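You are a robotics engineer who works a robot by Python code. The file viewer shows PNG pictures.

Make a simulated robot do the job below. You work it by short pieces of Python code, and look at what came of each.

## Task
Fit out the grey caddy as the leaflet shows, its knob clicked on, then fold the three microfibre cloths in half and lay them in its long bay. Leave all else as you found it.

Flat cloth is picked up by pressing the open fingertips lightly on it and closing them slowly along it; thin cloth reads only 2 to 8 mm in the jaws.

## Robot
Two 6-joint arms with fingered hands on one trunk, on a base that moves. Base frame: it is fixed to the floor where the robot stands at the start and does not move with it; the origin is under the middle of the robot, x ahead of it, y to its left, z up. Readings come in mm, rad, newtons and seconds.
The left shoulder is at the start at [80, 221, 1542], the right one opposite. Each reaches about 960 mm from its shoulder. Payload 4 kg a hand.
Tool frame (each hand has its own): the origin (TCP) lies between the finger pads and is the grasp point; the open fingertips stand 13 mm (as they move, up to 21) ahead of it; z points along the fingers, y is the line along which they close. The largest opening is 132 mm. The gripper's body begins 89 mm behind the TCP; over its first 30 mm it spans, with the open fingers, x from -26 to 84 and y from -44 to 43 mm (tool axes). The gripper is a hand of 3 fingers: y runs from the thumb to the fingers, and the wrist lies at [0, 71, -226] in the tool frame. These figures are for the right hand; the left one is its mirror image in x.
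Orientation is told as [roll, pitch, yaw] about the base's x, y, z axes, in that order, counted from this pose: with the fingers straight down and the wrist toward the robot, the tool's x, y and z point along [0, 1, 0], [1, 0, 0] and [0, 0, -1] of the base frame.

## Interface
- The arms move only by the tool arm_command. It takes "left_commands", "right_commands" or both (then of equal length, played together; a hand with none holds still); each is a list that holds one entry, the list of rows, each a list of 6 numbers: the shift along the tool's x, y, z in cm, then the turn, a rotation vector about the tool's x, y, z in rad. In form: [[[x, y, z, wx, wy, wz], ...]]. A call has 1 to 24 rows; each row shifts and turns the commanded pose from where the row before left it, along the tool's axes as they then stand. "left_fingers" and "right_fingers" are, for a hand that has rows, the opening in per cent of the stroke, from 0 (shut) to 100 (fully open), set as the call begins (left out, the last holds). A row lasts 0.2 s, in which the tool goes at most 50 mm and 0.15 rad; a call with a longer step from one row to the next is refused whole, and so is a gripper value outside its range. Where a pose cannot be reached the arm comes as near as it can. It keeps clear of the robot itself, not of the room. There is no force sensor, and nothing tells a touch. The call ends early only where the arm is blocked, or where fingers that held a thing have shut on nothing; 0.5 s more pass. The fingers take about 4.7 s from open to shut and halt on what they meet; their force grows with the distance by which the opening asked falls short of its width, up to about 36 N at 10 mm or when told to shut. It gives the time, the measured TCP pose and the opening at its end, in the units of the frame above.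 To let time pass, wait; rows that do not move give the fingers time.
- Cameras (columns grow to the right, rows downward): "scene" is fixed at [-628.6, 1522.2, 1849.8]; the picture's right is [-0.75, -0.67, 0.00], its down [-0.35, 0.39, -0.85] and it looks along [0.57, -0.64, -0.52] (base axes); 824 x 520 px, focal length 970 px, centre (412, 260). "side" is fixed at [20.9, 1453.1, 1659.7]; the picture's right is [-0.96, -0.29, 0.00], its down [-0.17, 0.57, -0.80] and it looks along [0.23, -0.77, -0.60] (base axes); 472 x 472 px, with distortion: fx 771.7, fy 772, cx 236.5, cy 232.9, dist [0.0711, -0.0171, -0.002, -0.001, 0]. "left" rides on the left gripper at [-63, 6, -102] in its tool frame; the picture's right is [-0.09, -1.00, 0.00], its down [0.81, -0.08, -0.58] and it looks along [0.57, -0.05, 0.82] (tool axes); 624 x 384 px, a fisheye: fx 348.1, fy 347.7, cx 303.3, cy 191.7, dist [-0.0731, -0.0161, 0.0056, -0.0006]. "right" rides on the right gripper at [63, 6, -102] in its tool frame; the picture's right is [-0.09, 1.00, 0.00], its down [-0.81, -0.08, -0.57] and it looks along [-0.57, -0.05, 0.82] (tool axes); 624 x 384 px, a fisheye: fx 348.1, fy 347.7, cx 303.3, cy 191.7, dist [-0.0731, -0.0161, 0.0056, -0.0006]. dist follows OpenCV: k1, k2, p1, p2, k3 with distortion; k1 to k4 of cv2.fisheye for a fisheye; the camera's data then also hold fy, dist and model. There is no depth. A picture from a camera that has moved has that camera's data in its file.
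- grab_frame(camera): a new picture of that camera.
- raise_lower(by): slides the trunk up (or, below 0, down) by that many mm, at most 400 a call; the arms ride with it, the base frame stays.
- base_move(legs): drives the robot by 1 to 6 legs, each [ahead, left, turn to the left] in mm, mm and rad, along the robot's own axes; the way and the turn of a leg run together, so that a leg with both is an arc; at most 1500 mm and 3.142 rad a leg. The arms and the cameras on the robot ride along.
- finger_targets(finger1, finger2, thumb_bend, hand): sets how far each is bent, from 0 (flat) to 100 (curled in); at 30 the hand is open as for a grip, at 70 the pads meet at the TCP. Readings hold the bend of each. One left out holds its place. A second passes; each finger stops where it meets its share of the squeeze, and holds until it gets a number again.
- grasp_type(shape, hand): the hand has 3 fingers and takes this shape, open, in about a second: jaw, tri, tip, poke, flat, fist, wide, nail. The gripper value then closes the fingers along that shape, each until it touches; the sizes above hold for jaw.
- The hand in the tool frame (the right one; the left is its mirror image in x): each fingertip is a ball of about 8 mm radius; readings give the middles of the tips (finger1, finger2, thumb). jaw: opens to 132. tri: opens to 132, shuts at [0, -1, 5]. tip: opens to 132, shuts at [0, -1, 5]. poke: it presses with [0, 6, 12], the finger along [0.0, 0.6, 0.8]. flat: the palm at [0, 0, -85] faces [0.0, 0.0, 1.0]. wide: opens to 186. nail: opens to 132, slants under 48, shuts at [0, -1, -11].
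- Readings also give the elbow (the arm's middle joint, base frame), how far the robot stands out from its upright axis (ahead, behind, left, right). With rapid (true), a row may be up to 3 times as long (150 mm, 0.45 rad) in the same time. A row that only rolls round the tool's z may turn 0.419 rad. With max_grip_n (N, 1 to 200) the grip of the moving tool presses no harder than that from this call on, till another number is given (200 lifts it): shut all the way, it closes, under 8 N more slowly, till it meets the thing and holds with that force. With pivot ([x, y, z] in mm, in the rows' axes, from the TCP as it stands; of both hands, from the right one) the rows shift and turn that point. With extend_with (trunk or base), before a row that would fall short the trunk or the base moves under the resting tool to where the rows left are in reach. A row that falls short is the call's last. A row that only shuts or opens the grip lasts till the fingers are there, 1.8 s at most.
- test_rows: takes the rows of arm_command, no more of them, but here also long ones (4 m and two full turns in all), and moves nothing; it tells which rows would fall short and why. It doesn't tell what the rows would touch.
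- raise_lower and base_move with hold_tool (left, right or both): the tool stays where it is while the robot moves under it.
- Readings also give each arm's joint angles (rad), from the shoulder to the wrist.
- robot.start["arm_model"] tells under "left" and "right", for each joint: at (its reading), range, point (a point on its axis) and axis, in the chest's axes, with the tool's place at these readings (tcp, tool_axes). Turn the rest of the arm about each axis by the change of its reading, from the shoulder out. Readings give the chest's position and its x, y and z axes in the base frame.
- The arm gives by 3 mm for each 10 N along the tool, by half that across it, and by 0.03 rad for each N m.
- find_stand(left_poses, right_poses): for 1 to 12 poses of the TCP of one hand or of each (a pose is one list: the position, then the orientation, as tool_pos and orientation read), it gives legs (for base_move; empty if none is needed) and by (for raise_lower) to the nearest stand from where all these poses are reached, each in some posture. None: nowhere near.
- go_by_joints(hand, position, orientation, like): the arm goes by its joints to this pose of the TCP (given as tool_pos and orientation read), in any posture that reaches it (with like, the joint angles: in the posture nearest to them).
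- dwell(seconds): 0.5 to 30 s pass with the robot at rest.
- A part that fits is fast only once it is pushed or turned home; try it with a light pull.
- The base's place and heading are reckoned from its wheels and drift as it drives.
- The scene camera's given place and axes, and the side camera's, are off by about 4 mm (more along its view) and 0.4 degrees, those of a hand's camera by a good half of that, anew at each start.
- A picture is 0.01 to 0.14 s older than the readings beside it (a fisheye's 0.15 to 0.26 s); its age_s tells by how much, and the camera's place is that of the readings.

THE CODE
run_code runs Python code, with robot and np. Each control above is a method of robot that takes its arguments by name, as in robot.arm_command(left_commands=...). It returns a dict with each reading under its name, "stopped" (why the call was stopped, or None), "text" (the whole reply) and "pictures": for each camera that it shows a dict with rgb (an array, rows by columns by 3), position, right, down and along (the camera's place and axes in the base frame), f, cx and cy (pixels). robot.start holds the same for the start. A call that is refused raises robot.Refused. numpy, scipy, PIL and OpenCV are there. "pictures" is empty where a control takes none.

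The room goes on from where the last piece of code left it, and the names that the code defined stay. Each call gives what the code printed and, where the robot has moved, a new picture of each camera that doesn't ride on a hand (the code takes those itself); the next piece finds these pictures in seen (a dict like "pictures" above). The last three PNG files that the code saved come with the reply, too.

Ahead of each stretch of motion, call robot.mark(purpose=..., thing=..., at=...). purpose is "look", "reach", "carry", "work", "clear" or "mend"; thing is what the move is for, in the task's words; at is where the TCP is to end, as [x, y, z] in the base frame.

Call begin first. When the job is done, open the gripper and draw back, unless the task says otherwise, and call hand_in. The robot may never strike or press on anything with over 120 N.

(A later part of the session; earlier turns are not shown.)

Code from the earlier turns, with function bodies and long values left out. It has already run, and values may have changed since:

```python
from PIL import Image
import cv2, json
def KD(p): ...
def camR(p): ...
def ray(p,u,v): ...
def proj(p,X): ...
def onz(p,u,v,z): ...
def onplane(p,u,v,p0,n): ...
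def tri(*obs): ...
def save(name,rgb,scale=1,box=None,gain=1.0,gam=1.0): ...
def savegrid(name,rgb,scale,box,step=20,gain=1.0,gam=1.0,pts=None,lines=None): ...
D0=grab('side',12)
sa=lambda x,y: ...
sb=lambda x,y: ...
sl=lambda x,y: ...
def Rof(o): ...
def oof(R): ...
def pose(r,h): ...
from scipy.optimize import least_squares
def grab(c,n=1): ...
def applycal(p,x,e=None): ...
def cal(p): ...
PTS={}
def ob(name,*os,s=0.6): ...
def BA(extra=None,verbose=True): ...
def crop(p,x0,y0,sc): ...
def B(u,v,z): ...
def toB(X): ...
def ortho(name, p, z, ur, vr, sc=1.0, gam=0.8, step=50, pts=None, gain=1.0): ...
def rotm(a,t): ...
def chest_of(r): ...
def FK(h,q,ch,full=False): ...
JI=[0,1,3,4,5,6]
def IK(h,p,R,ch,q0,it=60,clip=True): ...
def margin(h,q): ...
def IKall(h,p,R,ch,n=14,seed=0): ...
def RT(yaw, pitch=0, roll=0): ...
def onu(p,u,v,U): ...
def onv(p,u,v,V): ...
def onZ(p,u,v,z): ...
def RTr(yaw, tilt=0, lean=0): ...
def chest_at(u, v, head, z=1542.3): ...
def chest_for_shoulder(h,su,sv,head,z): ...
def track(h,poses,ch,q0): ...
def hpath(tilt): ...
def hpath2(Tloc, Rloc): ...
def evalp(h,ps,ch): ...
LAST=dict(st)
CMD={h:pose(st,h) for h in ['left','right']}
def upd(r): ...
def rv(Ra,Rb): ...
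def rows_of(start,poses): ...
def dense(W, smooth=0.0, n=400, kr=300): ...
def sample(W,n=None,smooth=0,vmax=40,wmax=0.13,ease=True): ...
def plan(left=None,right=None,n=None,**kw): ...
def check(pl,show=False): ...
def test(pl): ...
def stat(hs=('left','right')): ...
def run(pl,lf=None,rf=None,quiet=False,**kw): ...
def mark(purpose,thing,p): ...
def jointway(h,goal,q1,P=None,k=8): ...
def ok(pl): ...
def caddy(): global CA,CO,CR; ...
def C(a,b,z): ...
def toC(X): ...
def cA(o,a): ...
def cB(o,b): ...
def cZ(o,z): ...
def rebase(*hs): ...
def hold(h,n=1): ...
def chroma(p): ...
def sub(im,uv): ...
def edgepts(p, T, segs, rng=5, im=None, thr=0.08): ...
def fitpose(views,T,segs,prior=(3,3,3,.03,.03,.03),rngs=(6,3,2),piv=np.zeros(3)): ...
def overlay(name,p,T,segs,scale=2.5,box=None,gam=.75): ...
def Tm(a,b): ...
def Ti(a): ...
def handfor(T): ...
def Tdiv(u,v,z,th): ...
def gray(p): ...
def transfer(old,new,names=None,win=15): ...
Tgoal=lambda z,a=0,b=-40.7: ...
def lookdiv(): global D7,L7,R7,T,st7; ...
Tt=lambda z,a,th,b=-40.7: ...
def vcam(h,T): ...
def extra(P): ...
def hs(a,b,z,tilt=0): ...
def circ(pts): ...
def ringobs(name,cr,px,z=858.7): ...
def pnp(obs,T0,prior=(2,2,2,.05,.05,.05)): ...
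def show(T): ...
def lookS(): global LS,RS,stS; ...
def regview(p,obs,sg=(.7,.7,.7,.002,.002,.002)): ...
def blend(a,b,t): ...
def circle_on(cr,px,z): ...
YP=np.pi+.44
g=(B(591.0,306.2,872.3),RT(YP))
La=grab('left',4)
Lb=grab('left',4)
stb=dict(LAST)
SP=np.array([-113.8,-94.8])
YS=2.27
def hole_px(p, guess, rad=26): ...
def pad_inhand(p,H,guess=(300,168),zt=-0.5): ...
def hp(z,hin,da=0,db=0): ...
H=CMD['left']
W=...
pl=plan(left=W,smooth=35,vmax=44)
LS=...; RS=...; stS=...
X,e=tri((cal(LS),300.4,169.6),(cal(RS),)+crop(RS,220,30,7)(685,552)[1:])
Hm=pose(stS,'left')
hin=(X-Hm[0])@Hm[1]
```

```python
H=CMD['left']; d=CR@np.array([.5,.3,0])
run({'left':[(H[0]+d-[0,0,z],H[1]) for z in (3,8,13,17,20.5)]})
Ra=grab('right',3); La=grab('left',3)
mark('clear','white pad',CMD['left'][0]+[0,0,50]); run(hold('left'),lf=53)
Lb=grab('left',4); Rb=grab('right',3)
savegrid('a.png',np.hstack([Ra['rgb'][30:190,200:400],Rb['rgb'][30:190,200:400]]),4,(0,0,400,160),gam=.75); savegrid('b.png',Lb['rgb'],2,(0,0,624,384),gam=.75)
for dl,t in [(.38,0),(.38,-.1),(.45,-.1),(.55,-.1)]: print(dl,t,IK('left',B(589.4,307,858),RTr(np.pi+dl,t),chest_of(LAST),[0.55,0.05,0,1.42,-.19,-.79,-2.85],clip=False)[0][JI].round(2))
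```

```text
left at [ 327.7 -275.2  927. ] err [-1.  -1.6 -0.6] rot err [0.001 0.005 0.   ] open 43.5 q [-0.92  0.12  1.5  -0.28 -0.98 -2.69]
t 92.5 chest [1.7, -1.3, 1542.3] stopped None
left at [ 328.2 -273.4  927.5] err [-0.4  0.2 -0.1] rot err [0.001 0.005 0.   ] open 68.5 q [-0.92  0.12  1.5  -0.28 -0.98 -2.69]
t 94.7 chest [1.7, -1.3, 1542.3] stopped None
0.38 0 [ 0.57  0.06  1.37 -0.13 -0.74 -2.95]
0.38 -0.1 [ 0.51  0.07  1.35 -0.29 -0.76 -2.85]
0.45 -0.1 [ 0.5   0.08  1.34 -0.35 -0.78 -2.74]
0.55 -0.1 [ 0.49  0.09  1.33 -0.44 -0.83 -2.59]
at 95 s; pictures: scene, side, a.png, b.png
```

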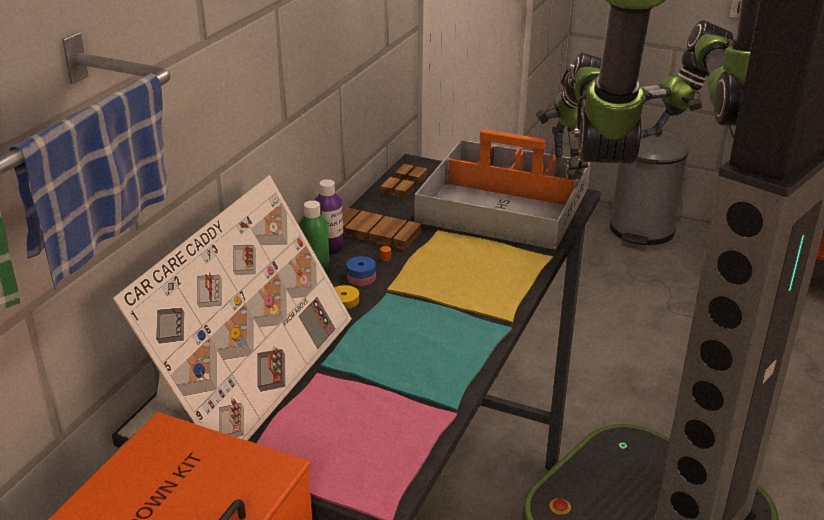

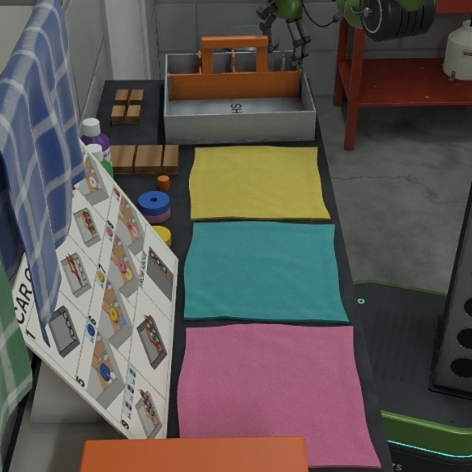

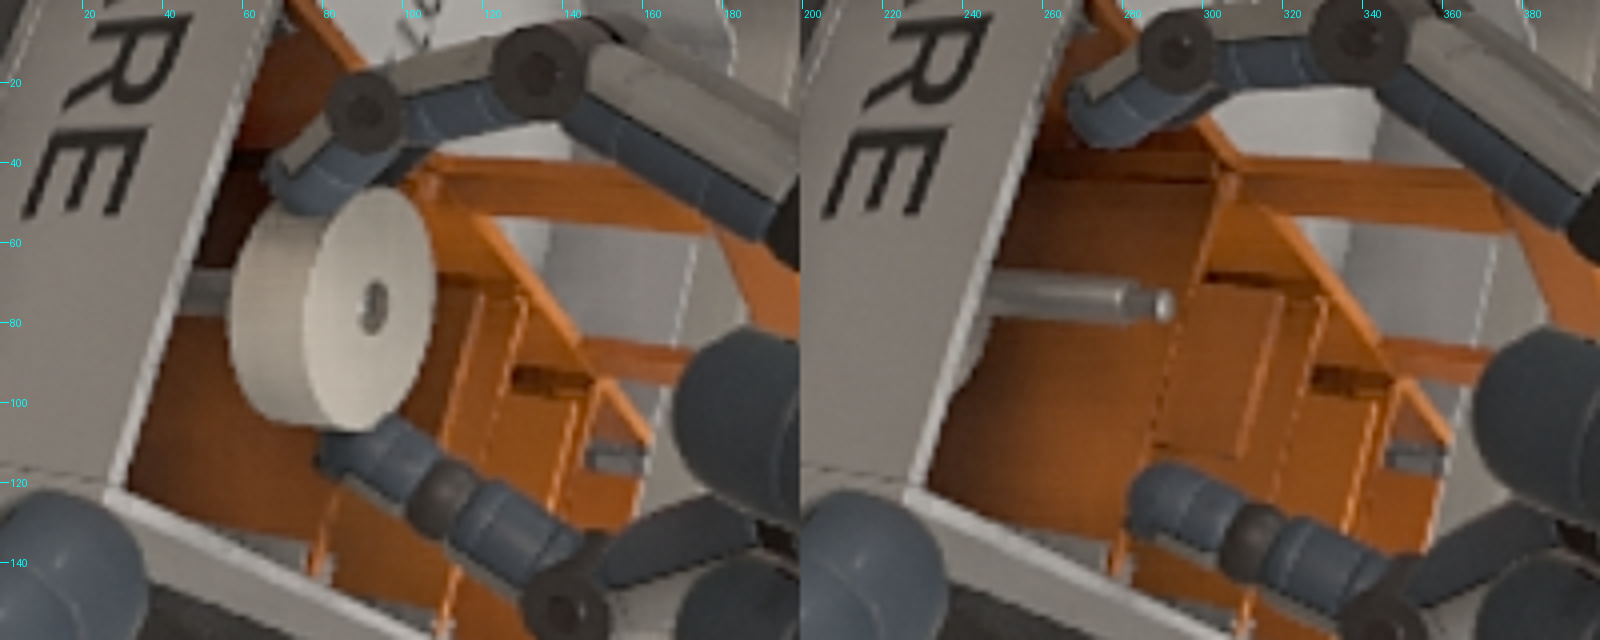

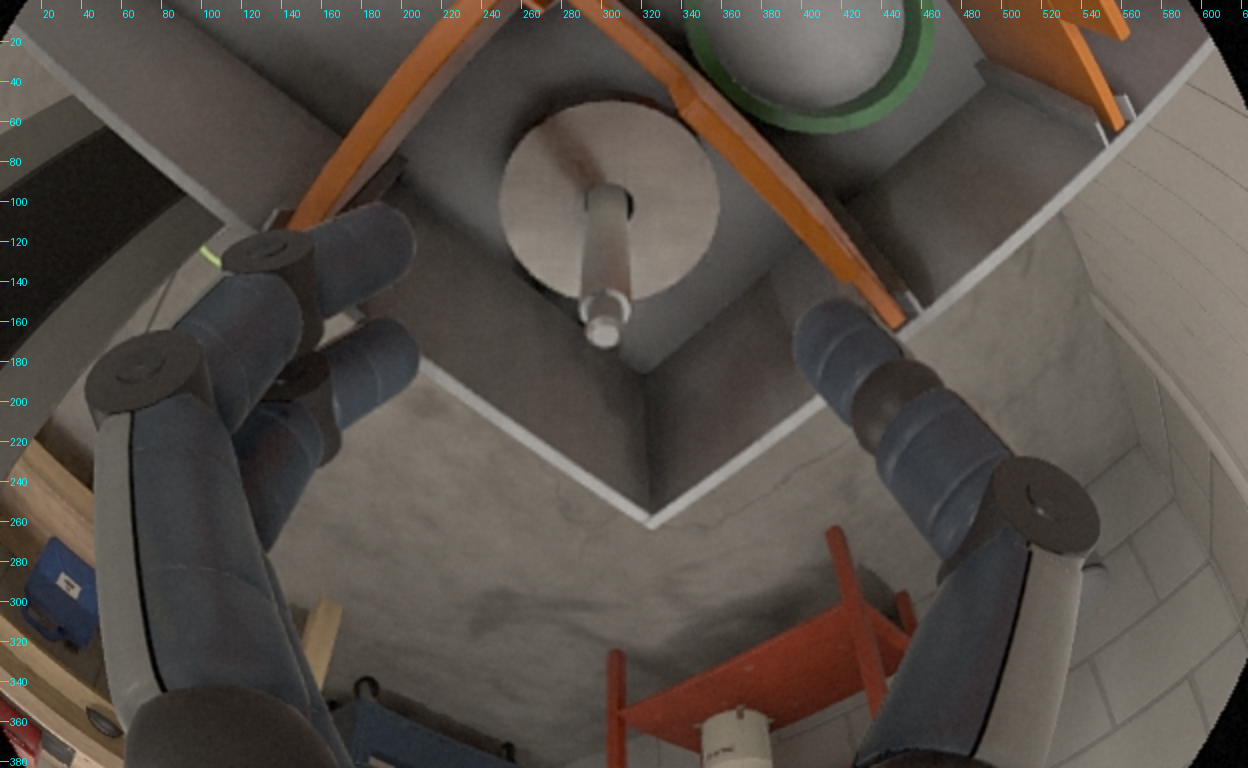

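```python
YS=2.18
def to_pad(uv,ztcp,R,name):
    H=CMD['left']; g=(B(uv[0],uv[1],ztcp),R)
    W=[(H[0]+CR@np.array([-6,8,48.]),H[1]),(C(-128,-40,990),RT(2.36)),(B(400,20,985),RT(2.95)),(B(uv[0]-30,uv[1]-25,955),blend((0,RT(3.2)),(0,R),.8)[1]),(B(uv[0],uv[1],ztcp+42),R),g]
    pl=plan(left=W,smooth=30,vmax=46); pl['left'][-1:]=[blend(pl['left'][-2],g,.7),g]
    return pl
pl=to_pad((596.2,221.0),872.3,RT(np.pi+.9),'blue'); check(pl,True)
if ok(pl):
    mark('reach','blue pad',pl['left'][-1][0]); run(pl)
    La=grab('left',4)
    savegrid('a.png',La['rgb'],2,(0,0,624,384),gam=.75)
    p,R=pose(LAST,'left')
    if np.linalg.norm(p-CMD['left'][0])<2.2:
        run(hold('left'),lf=0,max_grip_n=7); print(LAST['left_fingertips'])
        Lb=grab('left',4); stb=dict(LAST); savegrid('b.png',Lb['rgb'],2,(0,0,624,384),gam=.75)
        hin=pad_inhand(Lb,pose(stb,'left'),zt=-1.5)
```

```text
left rows 20 margin 0.29 max dq 0.17 end q [ 0.27  0.1   1.36 -0.63 -1.1  -2.01] wrist max u 552
    [ 326. -270.  951.] [-0.92  0.11  1.58 -0.27 -1.04 -2.71]
    [ 317. -245.  982.] [-0.93  0.05  1.74 -0.29 -1.15 -2.69]
    [ 318. -203.  990.] [-0.91 -0.05  1.87 -0.33 -1.2  -2.64]
    [ 333. -162.  989.] [-0.84 -0.12  1.95 -0.35 -1.21 -2.6 ]
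    [ 348. -121.  988.] [-0.76 -0.2   2.01 -0.36 -1.21 -2.58]
    [363. -80. 987.] [-0.67 -0.26  2.06 -0.37 -1.21 -2.57]
    [378. -39. 986.] [-0.55 -0.32  2.11 -0.36 -1.19 -2.57]
    [393.   1. 985.] [-0.42 -0.36  2.14 -0.34 -1.17 -2.6 ]
    [413.  34. 983.] [-0.3  -0.36  2.13 -0.34 -1.16 -2.6 ]
    [435.  58. 979.] [-0.2  -0.34  2.1  -0.36 -1.16 -2.57]
    [458.  81. 975.] [-0.11 -0.3   2.06 -0.38 -1.17 -2.54]
    [480. 105. 971.] [-0.03 -0.26  2.01 -0.4  -1.18 -2.5 ]
    [502. 128. 967.] [ 0.05 -0.2   1.96 -0.43 -1.2  -2.45]
    [524. 152. 963.] [ 0.11 -0.15  1.89 -0.46 -1.21 -2.39]
    [546. 175. 959.] [ 0.17 -0.09  1.82 -0.49 -1.23 -2.33]
    [569. 198. 950.] [ 0.23 -0.02  1.72 -0.53 -1.24 -2.25]
    [590. 216. 921.] [ 0.26  0.06  1.55 -0.58 -1.21 -2.12]
    [596. 221. 890.] [ 0.27  0.09  1.43 -0.61 -1.14 -2.04]
    [596. 221. 878.] [ 0.27  0.09  1.38 -0.62 -1.11 -2.02]
    [596. 221. 872.] [ 0.27  0.1   1.36 -0.63 -1.1  -2.01]
left at [595.  221.3 871.8] err [-1.2  0.3 -0.5] rot err [-0.003  0.002  0.002] open 69.0 q [ 0.28  0.08  1.38 -0.62 -1.1  -2.01]
t 99.9 chest [2.1, 0.3, 1542.3] stopped None
left at [594.8 221.1 871.9] err [-1.4  0.1 -0.4] rot err [-0.003  0.002  0.002] open 46.8 q [ 0.28  0.08  1.38 -0.62 -1.1  -2.01]
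t 101.6 chest [2.1, 0.3, 1542.3] stopped None
[[-12.3, 30.5, 5.2], [12.4, 31.8, 4.7], [0.4, -31.2, 3.5]]
hole in tool [1.23 1.21] r 6.07 36
at 102 s; pictures: scene, side, a.png, b.png
```

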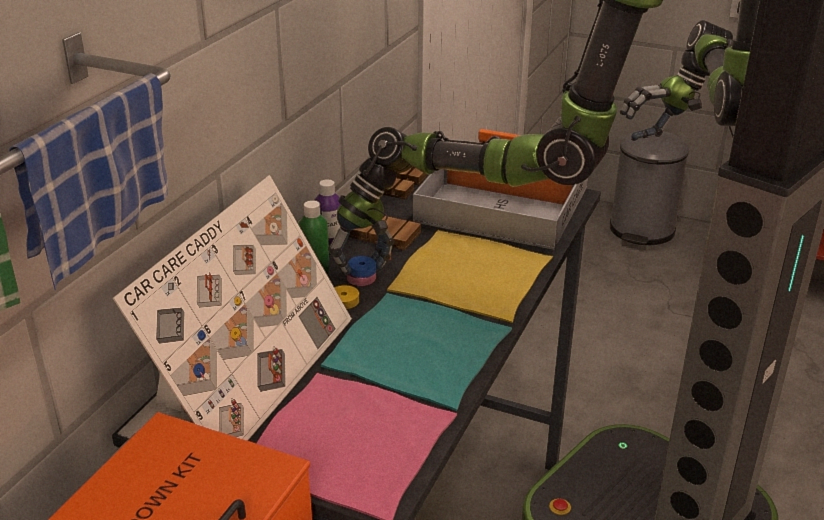

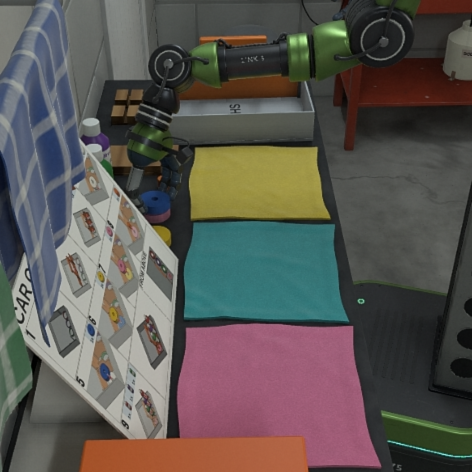

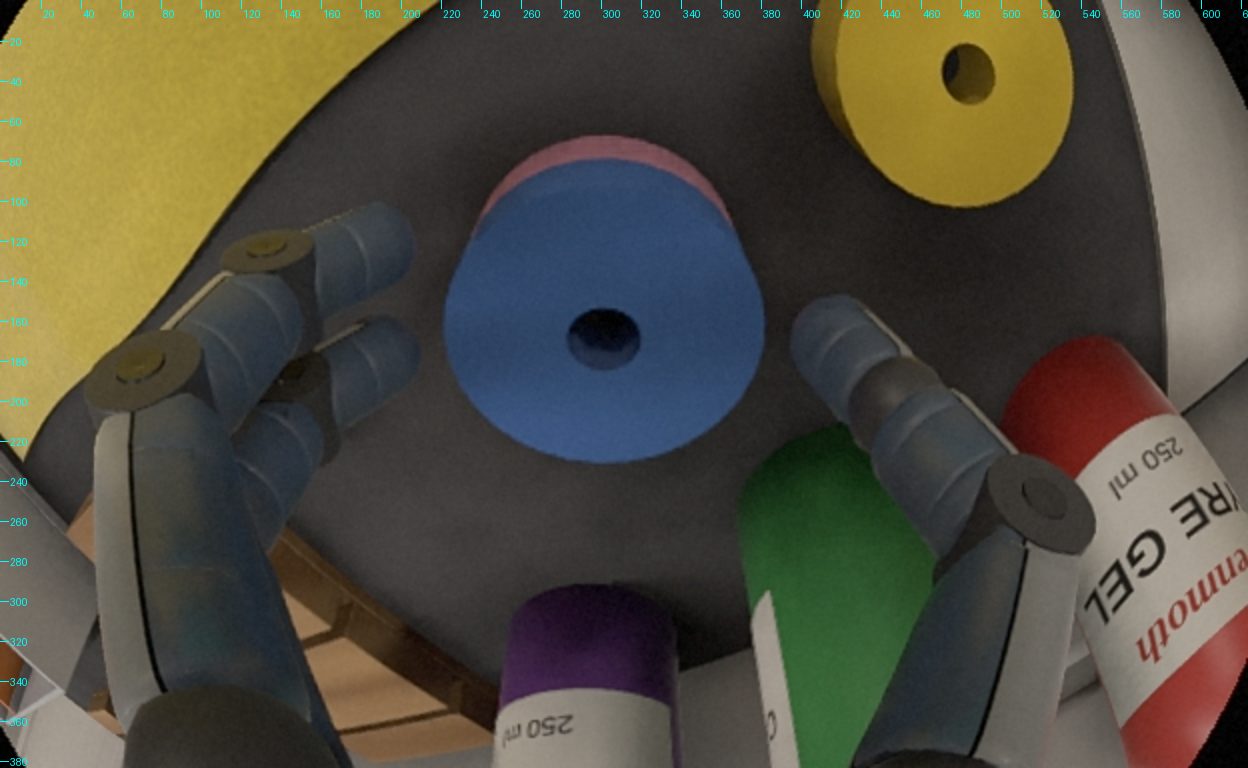

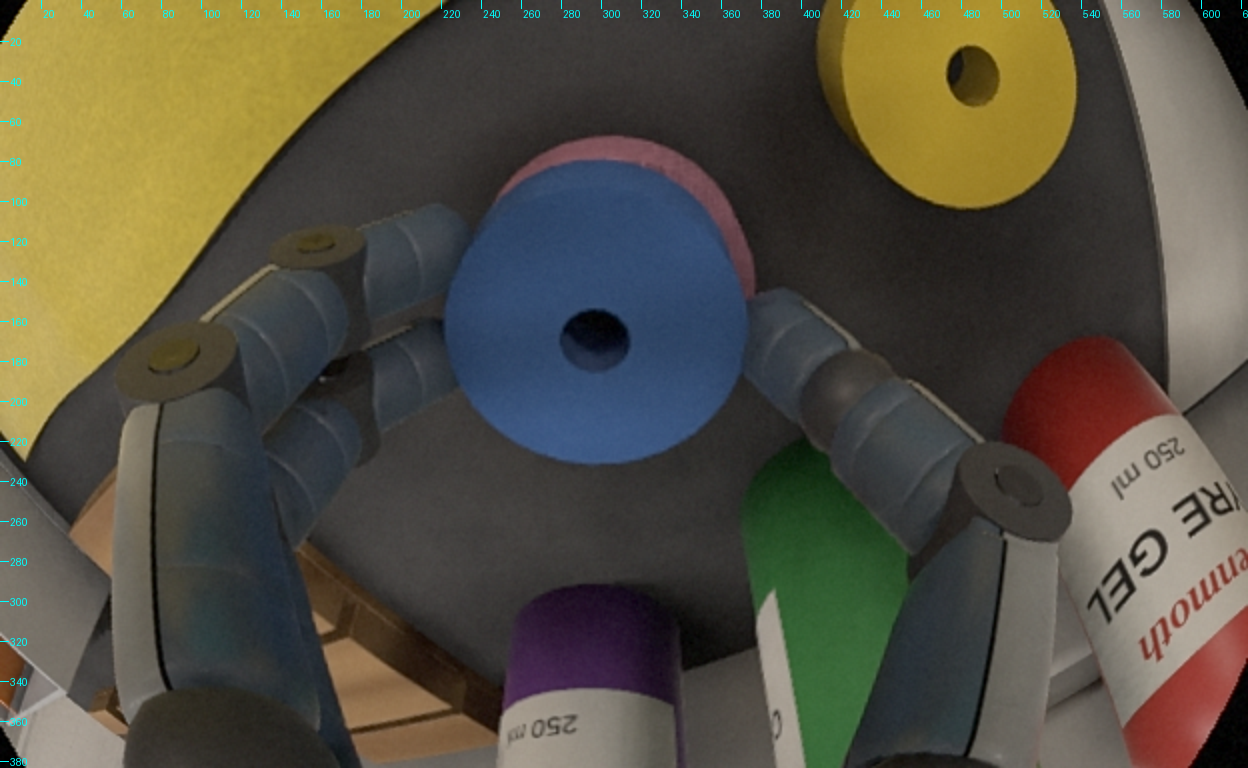

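```python
YEL=onZ(Lb,486.3,37.5,858); print('yellow',YEL)
def carry_pad(name,hin,Rend=None,mid=None):
    H=CMD['left']; R=RT(YS) if Rend is None else Rend
    end=(C(SP[0]+.4,SP[1]+.3,934+15)-R@hin,R)
    p=toB(H[0])
    W=[(H[0]+B(-3,-2,45),H[1]),(B(p[0]-70,p[1]-75,972),blend((0,H[1]),(0,RT(3.0)),.35)[1]),(B(345,-105,990),RT(2.6)),(C(-128,-60,985),RT(2.27)),end]
    pl=plan(left=W,smooth=35,vmax=45); pl['left'][-1:]=[blend(pl['left'][-2],end,.75),end]; check(pl)
    if not ok(pl): return
    mark('carry',name,end[0]-[0,0,20]); run(pl)
    global LS,RS,stS
    LS=grab('left',6); RS=grab('right',6); stS=dict(LAST); RS['e']=np.array([.45,-.35,.28,0,.0005,0])
    savegrid('a.png',LS['rgb'],5,(200,60,400,250),gam=.75,step=10); savegrid('b.png',RS['rgb'],7,(240,50,380,170),gam=.75,step=10)
def hole_tri(gl=(300,169),gr=(317,108)):
    pts=hole_px(LS,gl); (ul,vl),_,_=cv2.fitEllipse(np.float32(pts))
    im=np.asarray(RS['rgb'],np.float32).sum(2); u,v=int(gr[0]),int(gr[1]); win=im[v-10:v+11,u-7:u+8]
    ref=np.median(win); w=np.clip(ref*.8-win,0,None); yy,xx=np.mgrid[v-10:v+11,u-7:u+8]
    w=(w>w.max()*.25)*1.0; ur,vr=(w*xx).sum()/w.sum(),(w*yy).sum()/w.sum()
    X,e=tri((cal(LS),ul,vl),(cal(RS),ur,vr)); print('px',round(ul,1),round(vl,1),round(ur,1),round(vr,1),'hole',toC(X).round(1),e); return X
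carry_pad('blue pad',np.array([.3,1.4,-2.2])); X=hole_tri()
```

```text
yellow [591.  305.9 858. ]
left rows 19 margin 0.17 max dq 0.17 end q [-0.91  0.12  1.55 -0.2  -1.   -2.83] wrist max u 550
left at [ 328.  -274.4  946.3] err [-0.9  0.3 -0.5] rot err [0.003 0.002 0.005] open 43.2 q [-0.91  0.12  1.56 -0.21 -1.01 -2.82]
t 106.8 chest [1.7, -1.3, 1542.3] stopped None
px 298.4 169.7 314.6 107.3 hole [-114.3  -93.8  947.7] [0.2, 0.2]
at 107 s; pictures: scene, side, a.png, b.png
```

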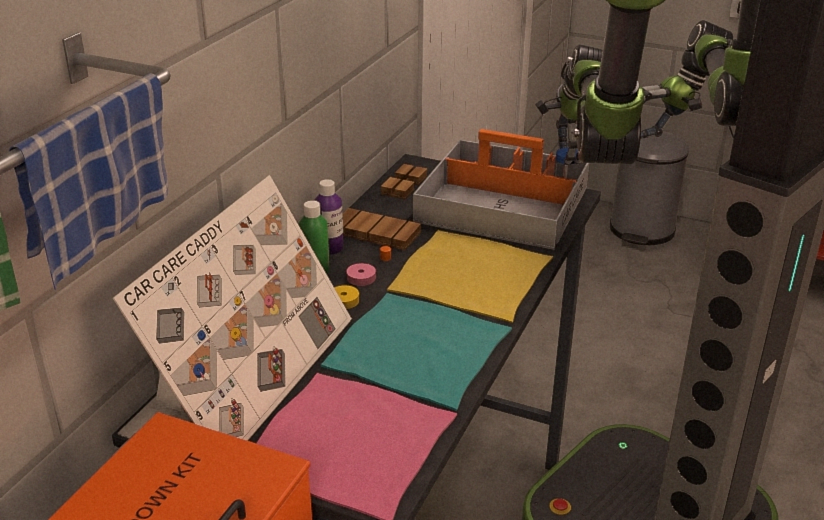

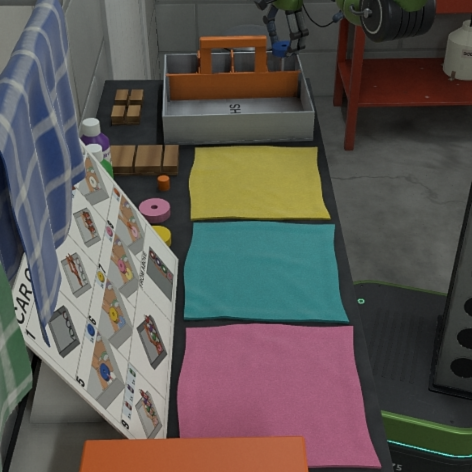

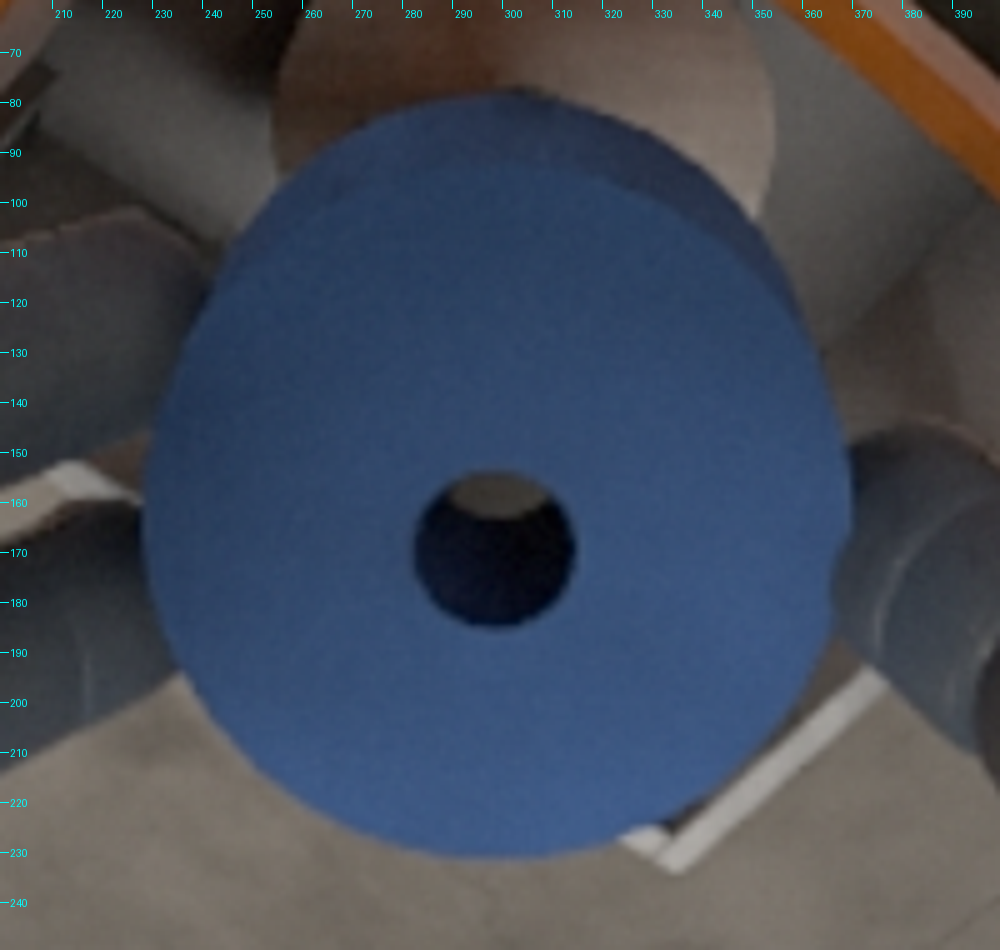

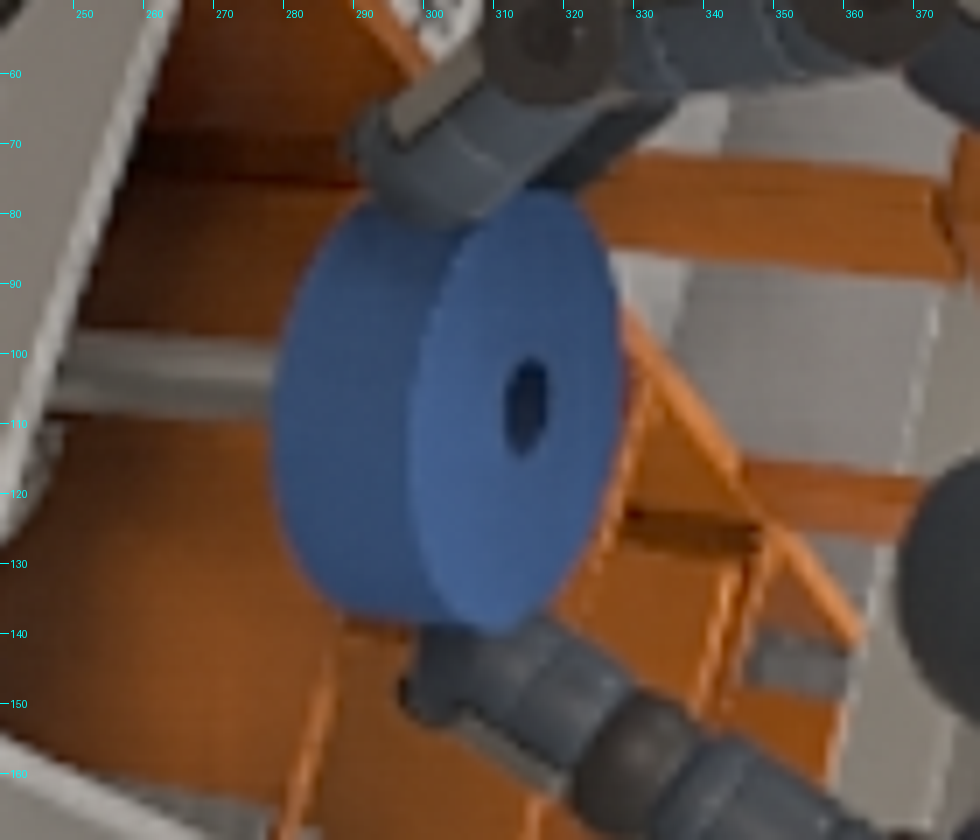

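```python
import inspect
Sn=grab('scene',8); Dn=grab('side',8); Ln=grab('left',6); Rn=grab('right',6); Rn['e']=np.array([.45,-.35,.28,0,.0005,0])
def cadlines(c):
    L=[]
    L.append([proj(c,C(a,b,910)) for a,b in[(-153,-148.5),(153,-148.5),(153,148.5),(-153,148.5),(-153,-148.5)]])
    return L
print({k:toC(v).round(1) for k,v in PTS.items()})
def ppts(c): return [proj(c,PTS[k]) for k in ['cNL','cNR','cFR','cFL']]
pts=ppts(cal(Dn)); print(np.round(pts,1)); 
savegrid('a.png',Dn['rgb'],4,(130,170,400,400),step=10,pts=pts,gam=.8)
savegrid('b.png',D0['rgb'],4,(130,170,400,400),step=10,pts=pts,gam=.8)
save('c.png',Rn['rgb']) if False else savegrid('c.png',Rn['rgb'],2,(0,0,624,384),step=20,gam=.8,pts=[proj(cal(Rn),C(SP[0],SP[1],z)) for z in (870,890,917,927)])
```

```text
{'Lnear': array([245.1, 143. , 908.8]), 'blkA': array([130.4, 262.3, 862.9]), 'blkAb': array([130.7, 262.9, 842.5]), 'blkB': array([127.3, 183.4, 861.9]), 'blue': array([171.7, 391.8, 872.8]), 'cadNL': array([153.6, 150.6, 910.8]), 'cadNR': array([-153.9,  151. ,  910.2]), 'cadNRb': array([-155.4,  147.9,  842.5]), 'd1far': array([156.5, 171.3, 908.8]), 'd1near': array([160.6, 271.5, 908.8]), 'd1tabf': array([157.8, 201.9, 930.5]), 'd1tabn': array([159.2, 241.1, 930.6]), 'd2far': array([211.2, 169.3, 908.7]), 'd2near': array([214.9, 269.4, 909. ]), 'd2tabf': array([212.7, 199.8, 930.4]), 'd2tabn': array([213.9, 239.2, 930.5]), 'd3far': array([266.2, 167.2, 908.7]), 'gring': array([-38.2, -94.8, 859. ]), 'hfar': array([241.7, -84.7, 989.1]), 'hnear': array([246. ,  68.7, 993.6]), 'knob': array([156.3, 305.1, 862.1]), 'spb': array([-113.5,  -94.7,  848.2]), 'tealFL': array([102. , 428.5, 845.1]), 'tl0': array([157.1, 195.5, 986.5]), 'tl1': array([165.3, 217.5, 986.1]), 'tl2': array([ 37.8, 251.9, 915.7]), 'tr0':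 array([ 128. , -300.7,  948.2]), 'tr1': array([ 119.8, -322.8,  947.9]), 'tr2': array([ -15.5, -260.2,  949.2]), 'white': array([168.9, 476.6, 872.8]), 'yelFL': array([ 93.8, 167.7, 846. ]), 'yelFR': array([-157.4,  182.8,  846.4]), 'yelNL': array([106.7, 418.9, 844.8]), 'boxFL': array([229.5, 973.6, 942.1]), 'boxFR': array([-18. , 984.2, 942. ]), 'gcap': array([266.8, 397.7, 986.9]), 'leafB': array([129.2, 531.7, 844.7]), 'pcap': array([277.7, 308.6, 988.2]), 'pinkFL': array([117.1, 696. , 843.9]), 'pinkFR': array([-134.5,  709.8,  846. ]), 'tealNL': array([120. , 675.2, 843.7]), 'towelB': array([ 201.1, 1142.1, 1260. ]), 'cFR': array([-152.7, -147.8,  910. ]), 'Lfar': array([ 232.9, -155.3,  908.7]), 'cFL': array([ 152.7, -147.8,  910. ]), 'cNL': array([152.7, 147.8, 910. ]), 'cNR': array([-152.7,  147.8,  910. ]), 'floorFL': array([ 151. , -146.5,  849.7]), 'pring': array([ 37.6, -94.8, 859. ]), 'rring': array([113.5, -94.8, 859. ]), 's1': array([  75.9, -147.8,  910. ]), 's2': array([  -0. , -147.8,  910. ]), 's3': array([ -75.9, -147.8,  910. ]), 'barE': array([236. , -78.7, 991.3]), 'pBO': array([236. , -79.9, 907.8]), 'pTI': array([234.1, -54.4, 971.8]), 'pTO': array([234.2, -78.5, 972. ]), 'rib2B': array([228.5, -12.8, 910.2]), 'rib3B': array([227.5, -89.4, 908.8]), 'ribb1': array([145. , -34.3, 847.9]), 'ribb2': array([145.4, -46.4, 847.2]), 'd3near': array([269.3, 267.2, 908.8]), 'd3tabf': array([267.4, 197.5, 930.5]), 'd3tabn': array([267.8, 237.1, 931.4]), 'sptop': array([-113.7,  -94.8,  925.9]), 'sptip': array([-113.3,  -94.5,  926.8])}
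[[164.5 115.3]
 [314.6 110.6]
 [296.9  50.4]
 [166.   53.9]]
at 107 s; pictures: a.png, b.png, c.png
```

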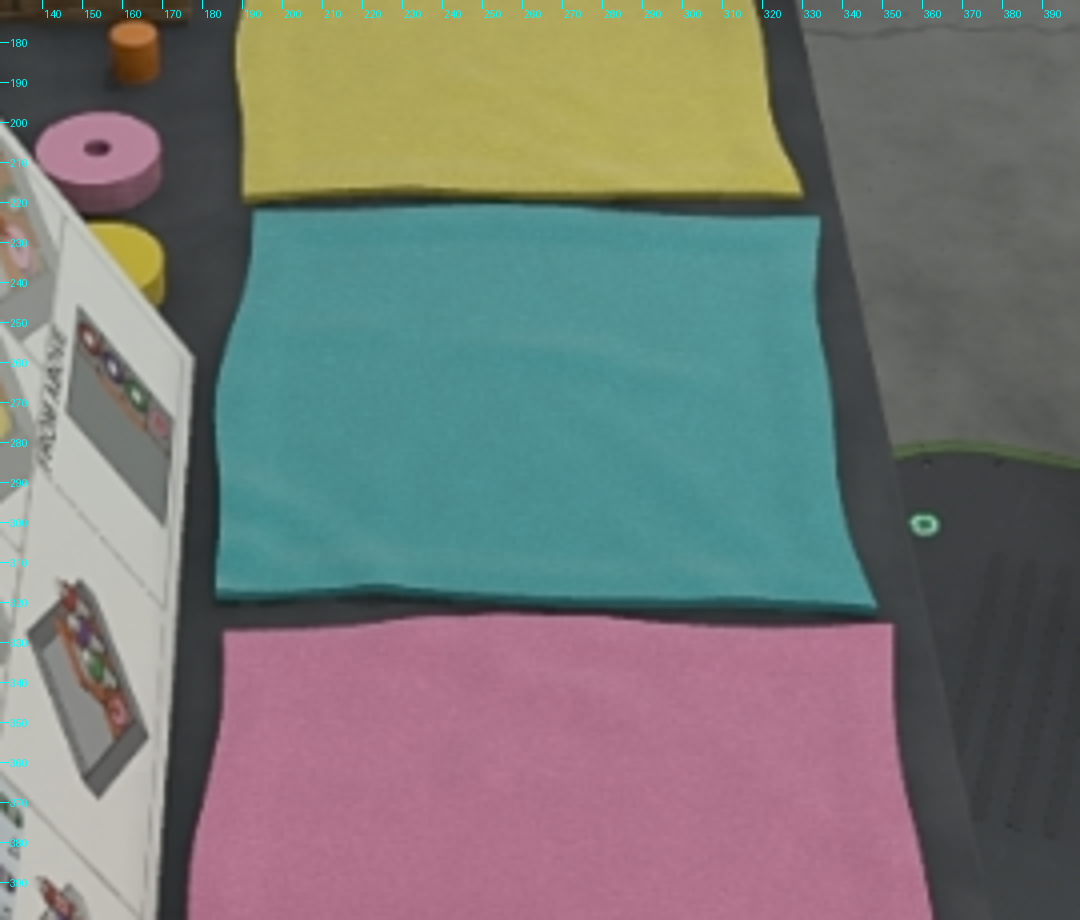

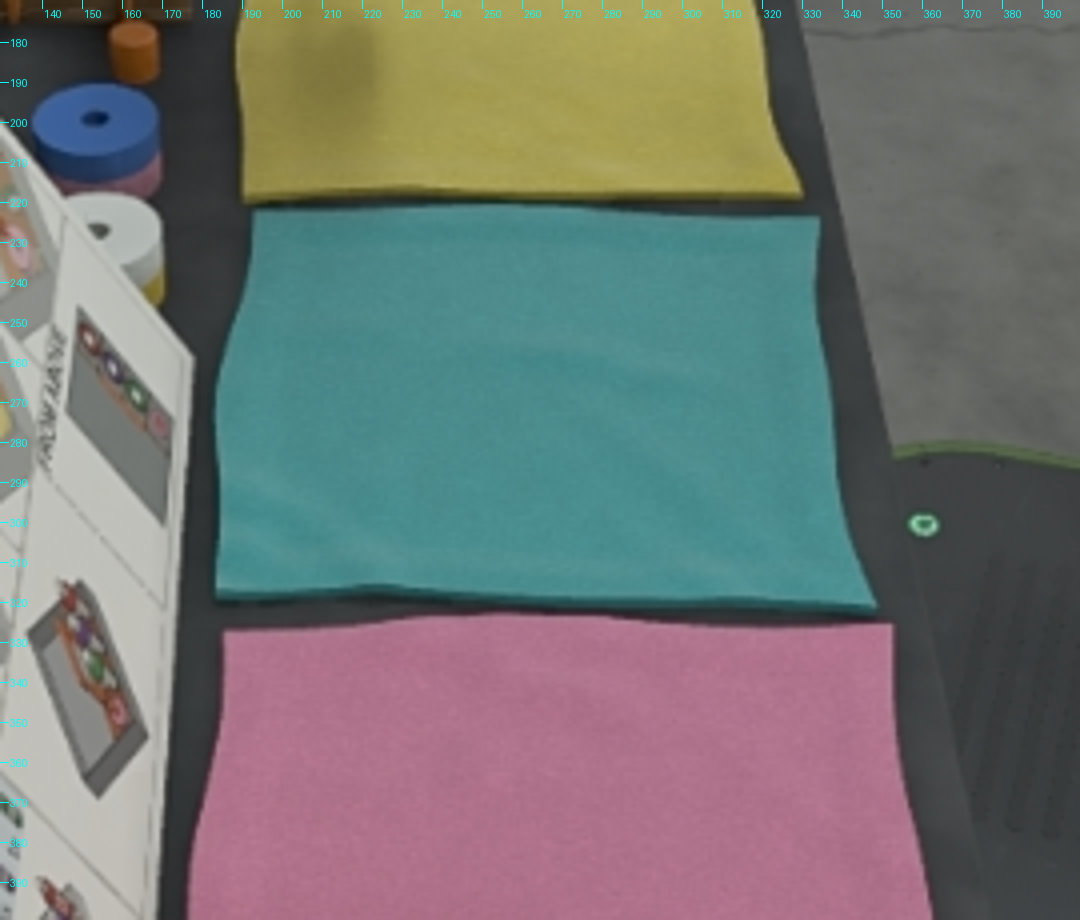

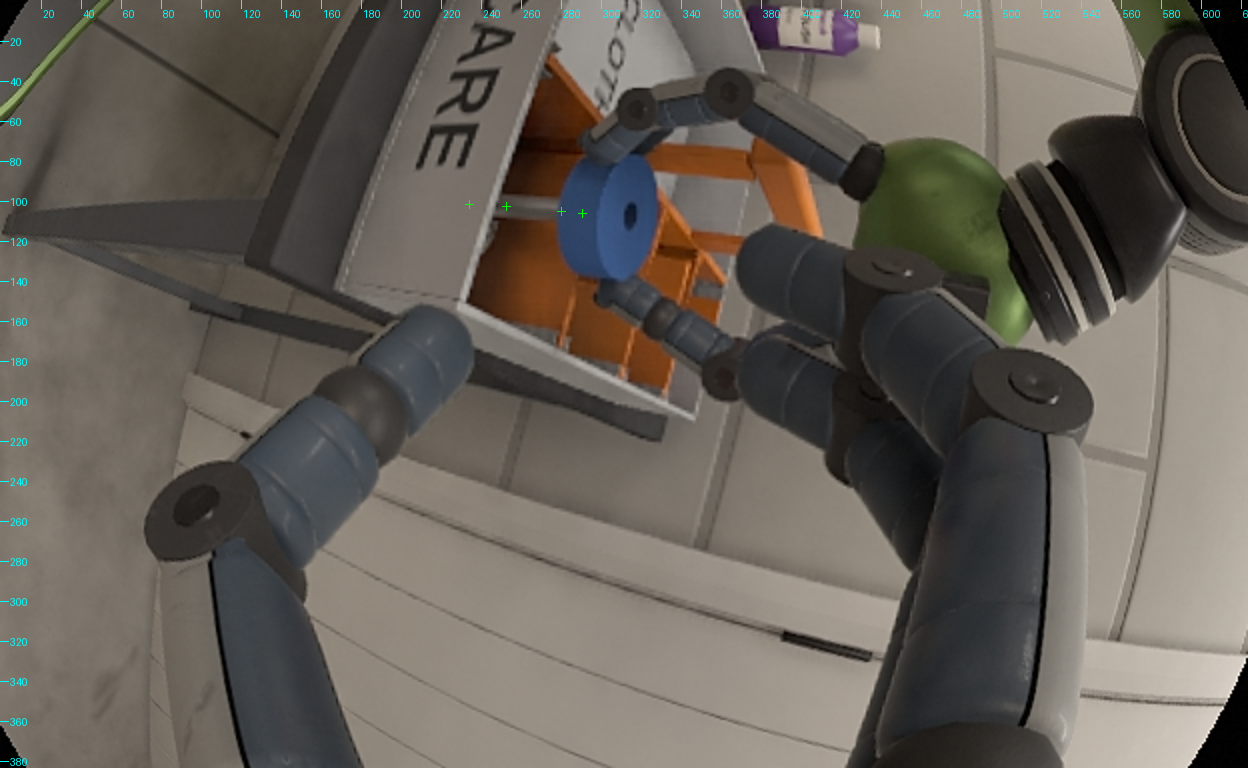

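```python
pts=ppts(cal(Dn))
a=Image.new('RGB',(1260,1200))
savegrid('t1.png',Dn['rgb'],6,(140,35,350,135),step=10,pts=pts,gam=.8)
savegrid('t2.png',D0['rgb'],6,(140,35,350,135),step=10,pts=pts,gam=.8)
a.paste(Image.open('t1.png'),(0,0)); a.paste(Image.open('t2.png'),(0,600)); a.save('a.png')
c=cal(Ln)
savegrid('b.png',Ln['rgb'],3,(150,0,550,330),step=10,pts=ppts(c)+[proj(c,C(SP[0],SP[1],z)) for z in (865,917,927)]+[proj(c,PTS['s3']),proj(c,PTS['s2'])],gam=.75)
c=cal(Rn)
savegrid('c.png',Rn['rgb'],6,(160,40,370,220),step=10,pts=ppts(c)+[proj(c,C(SP[0],SP[1],z)) for z in (890,900,917,927)]+[proj(c,PTS['s3']),proj(c,PTS['s2'])],gam=.75)
```

```text
at 107 s; pictures: a.png, b.png, c.png
```

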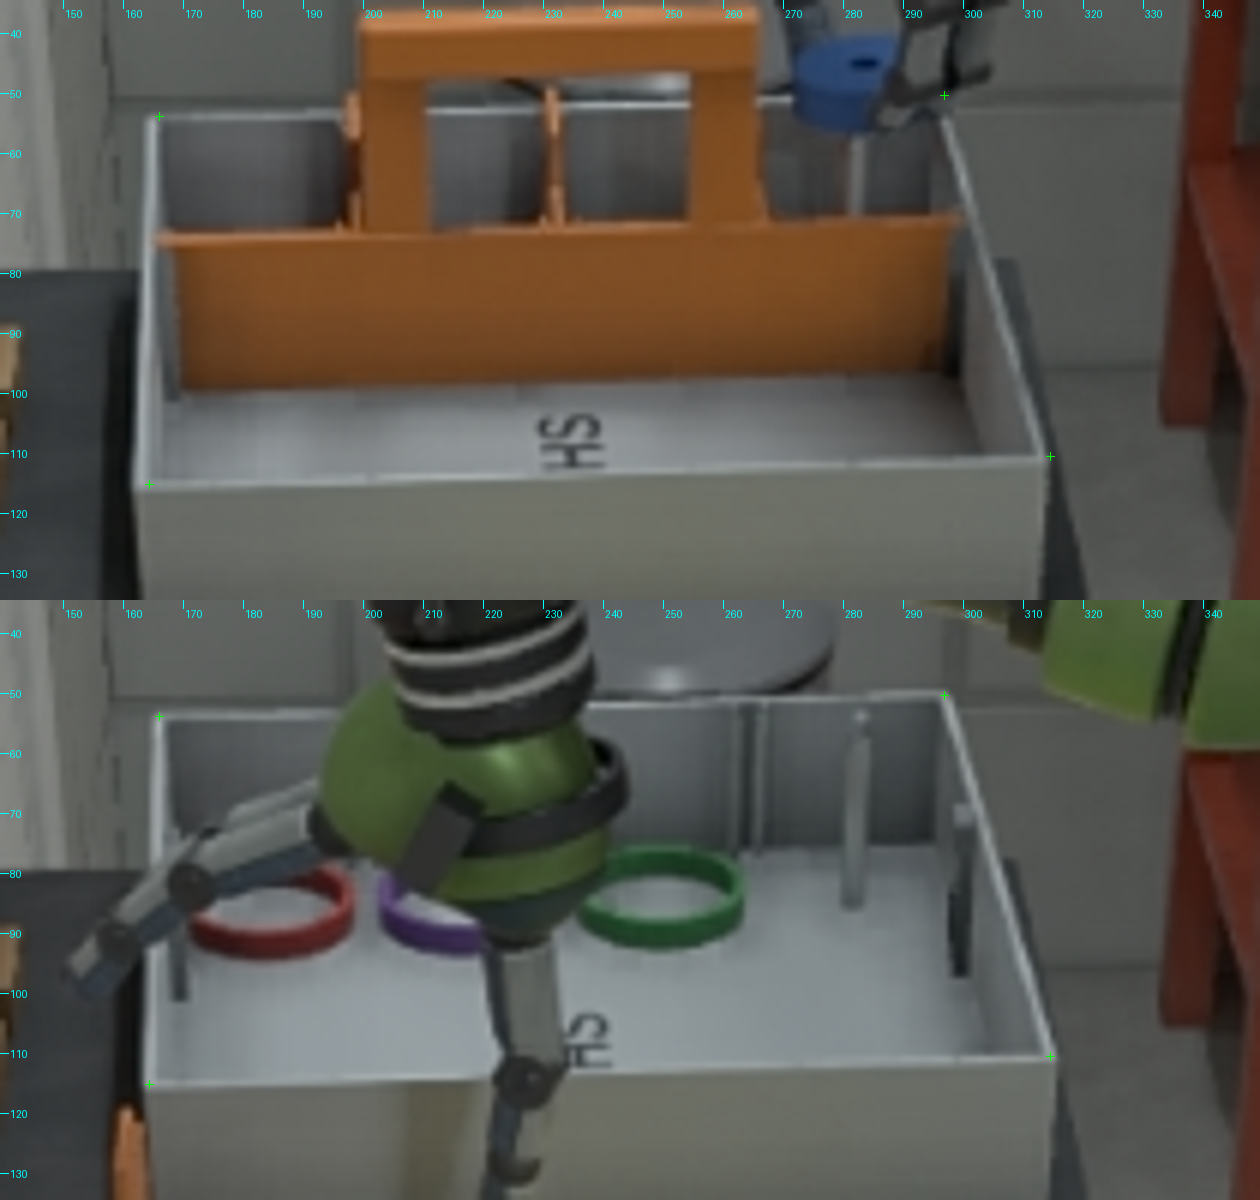

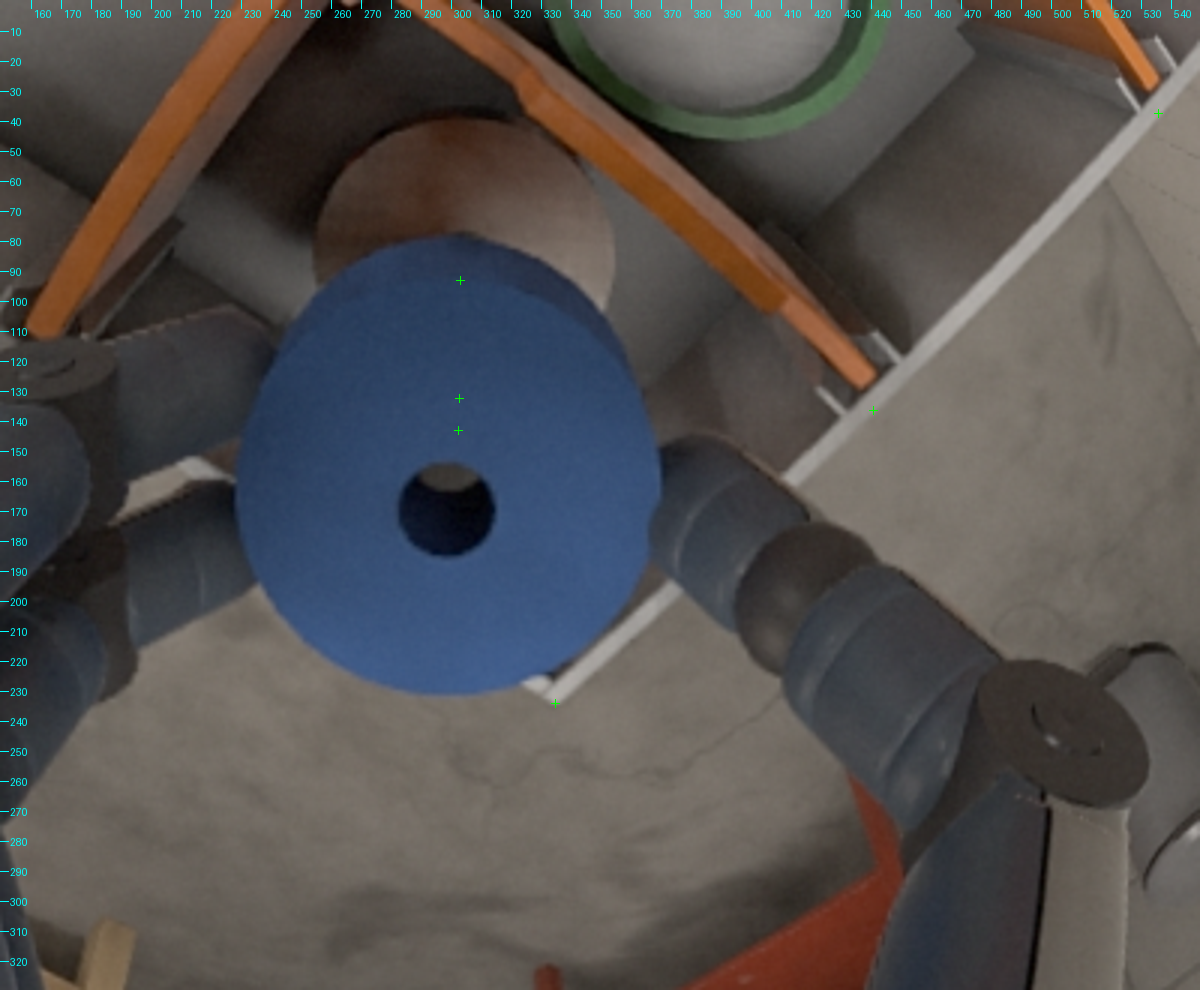

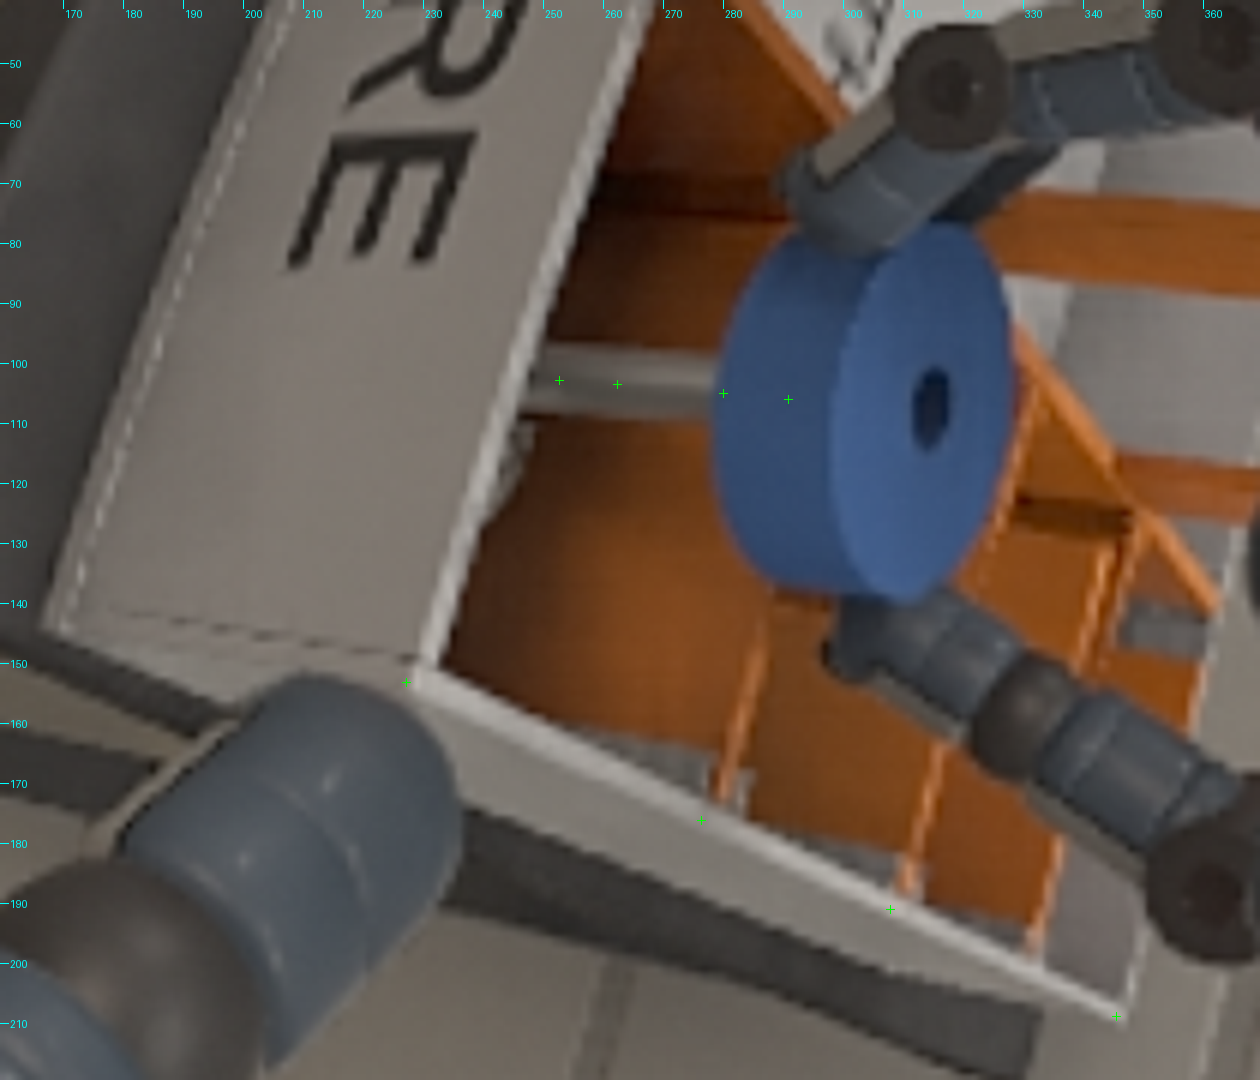

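```python
obsC=[(Ln,'cFR',334.0,231.2,1.0),(Ln,'s3',441.8,130.5,1.5),(Ln,'s2',537.5,32,2),(Rn,'cFR',229.7,151.7,1.0),(Rn,'cFL',346.5,209.2,1.0),(Rn,'s3',278.3,174.3,1.),(Rn,'s2',310,189.7,1.),(Dn,'cNL',162.6,115.5,.4),(Dn,'cNR',313.4,110.8,.4),(Dn,'cFL',164.8,54.0,.4)]
def mv(X,x): 
    q=toC(X); c_,s_=np.cos(x[2]),np.sin(x[2]); return C(c_*q[0]-s_*q[1]+x[0],s_*q[0]+c_*q[1]+x[1],q[2]+x[3])
def f(x): return np.concatenate([(proj(cal(p),mv(PTS[k],x))-[u,v])/s for p,k,u,v,s in obsC]+[[x[3]/.5]])
s=least_squares(f,np.zeros(4),x_scale=[1,1,.005,1]); print(s.x.round(4),s.fun.round(1))
print('spindle',toC(mv(C(SP[0],SP[1],927),s.x)))
xs=s.x
# spindle axis from right picture
for u,v in [(255,102.7),(275,104.3)]:
    print(toC(onplane(cal(Rn),u,v,C(-112,0,900),CR[:,0])).round(1), toC(onplane(cal(Rn),u,v,C(-113.8,0,900),CR[:,0])).round(1))
LS,RS=Ln,Rn; X=hole_tri((298,169),(315,107))
```

```text
[ 2.696  1.625 -0.003  0.346] [ 0.4 -0.8 -0.   0.6 -0.4  0.3  0.6 -0.5 -0.2 -0.8  0.   0.6 -0.7  0.4  0.7 -0.1 -0.5  0.5  0.6 -0.   0.7]
spindle [-111.408  -92.809  927.346]
[-112.   -93.8  890.9] [-113.8  -94.4  892.3]
[-112.   -93.8  911. ] [-113.8  -94.5  912.1]
px 298.4 169.7 314.6 107.3 hole [-114.3  -93.8  947.7] [0.2, 0.2]
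at 107 s; pictures: none, as the robot has not moved
```

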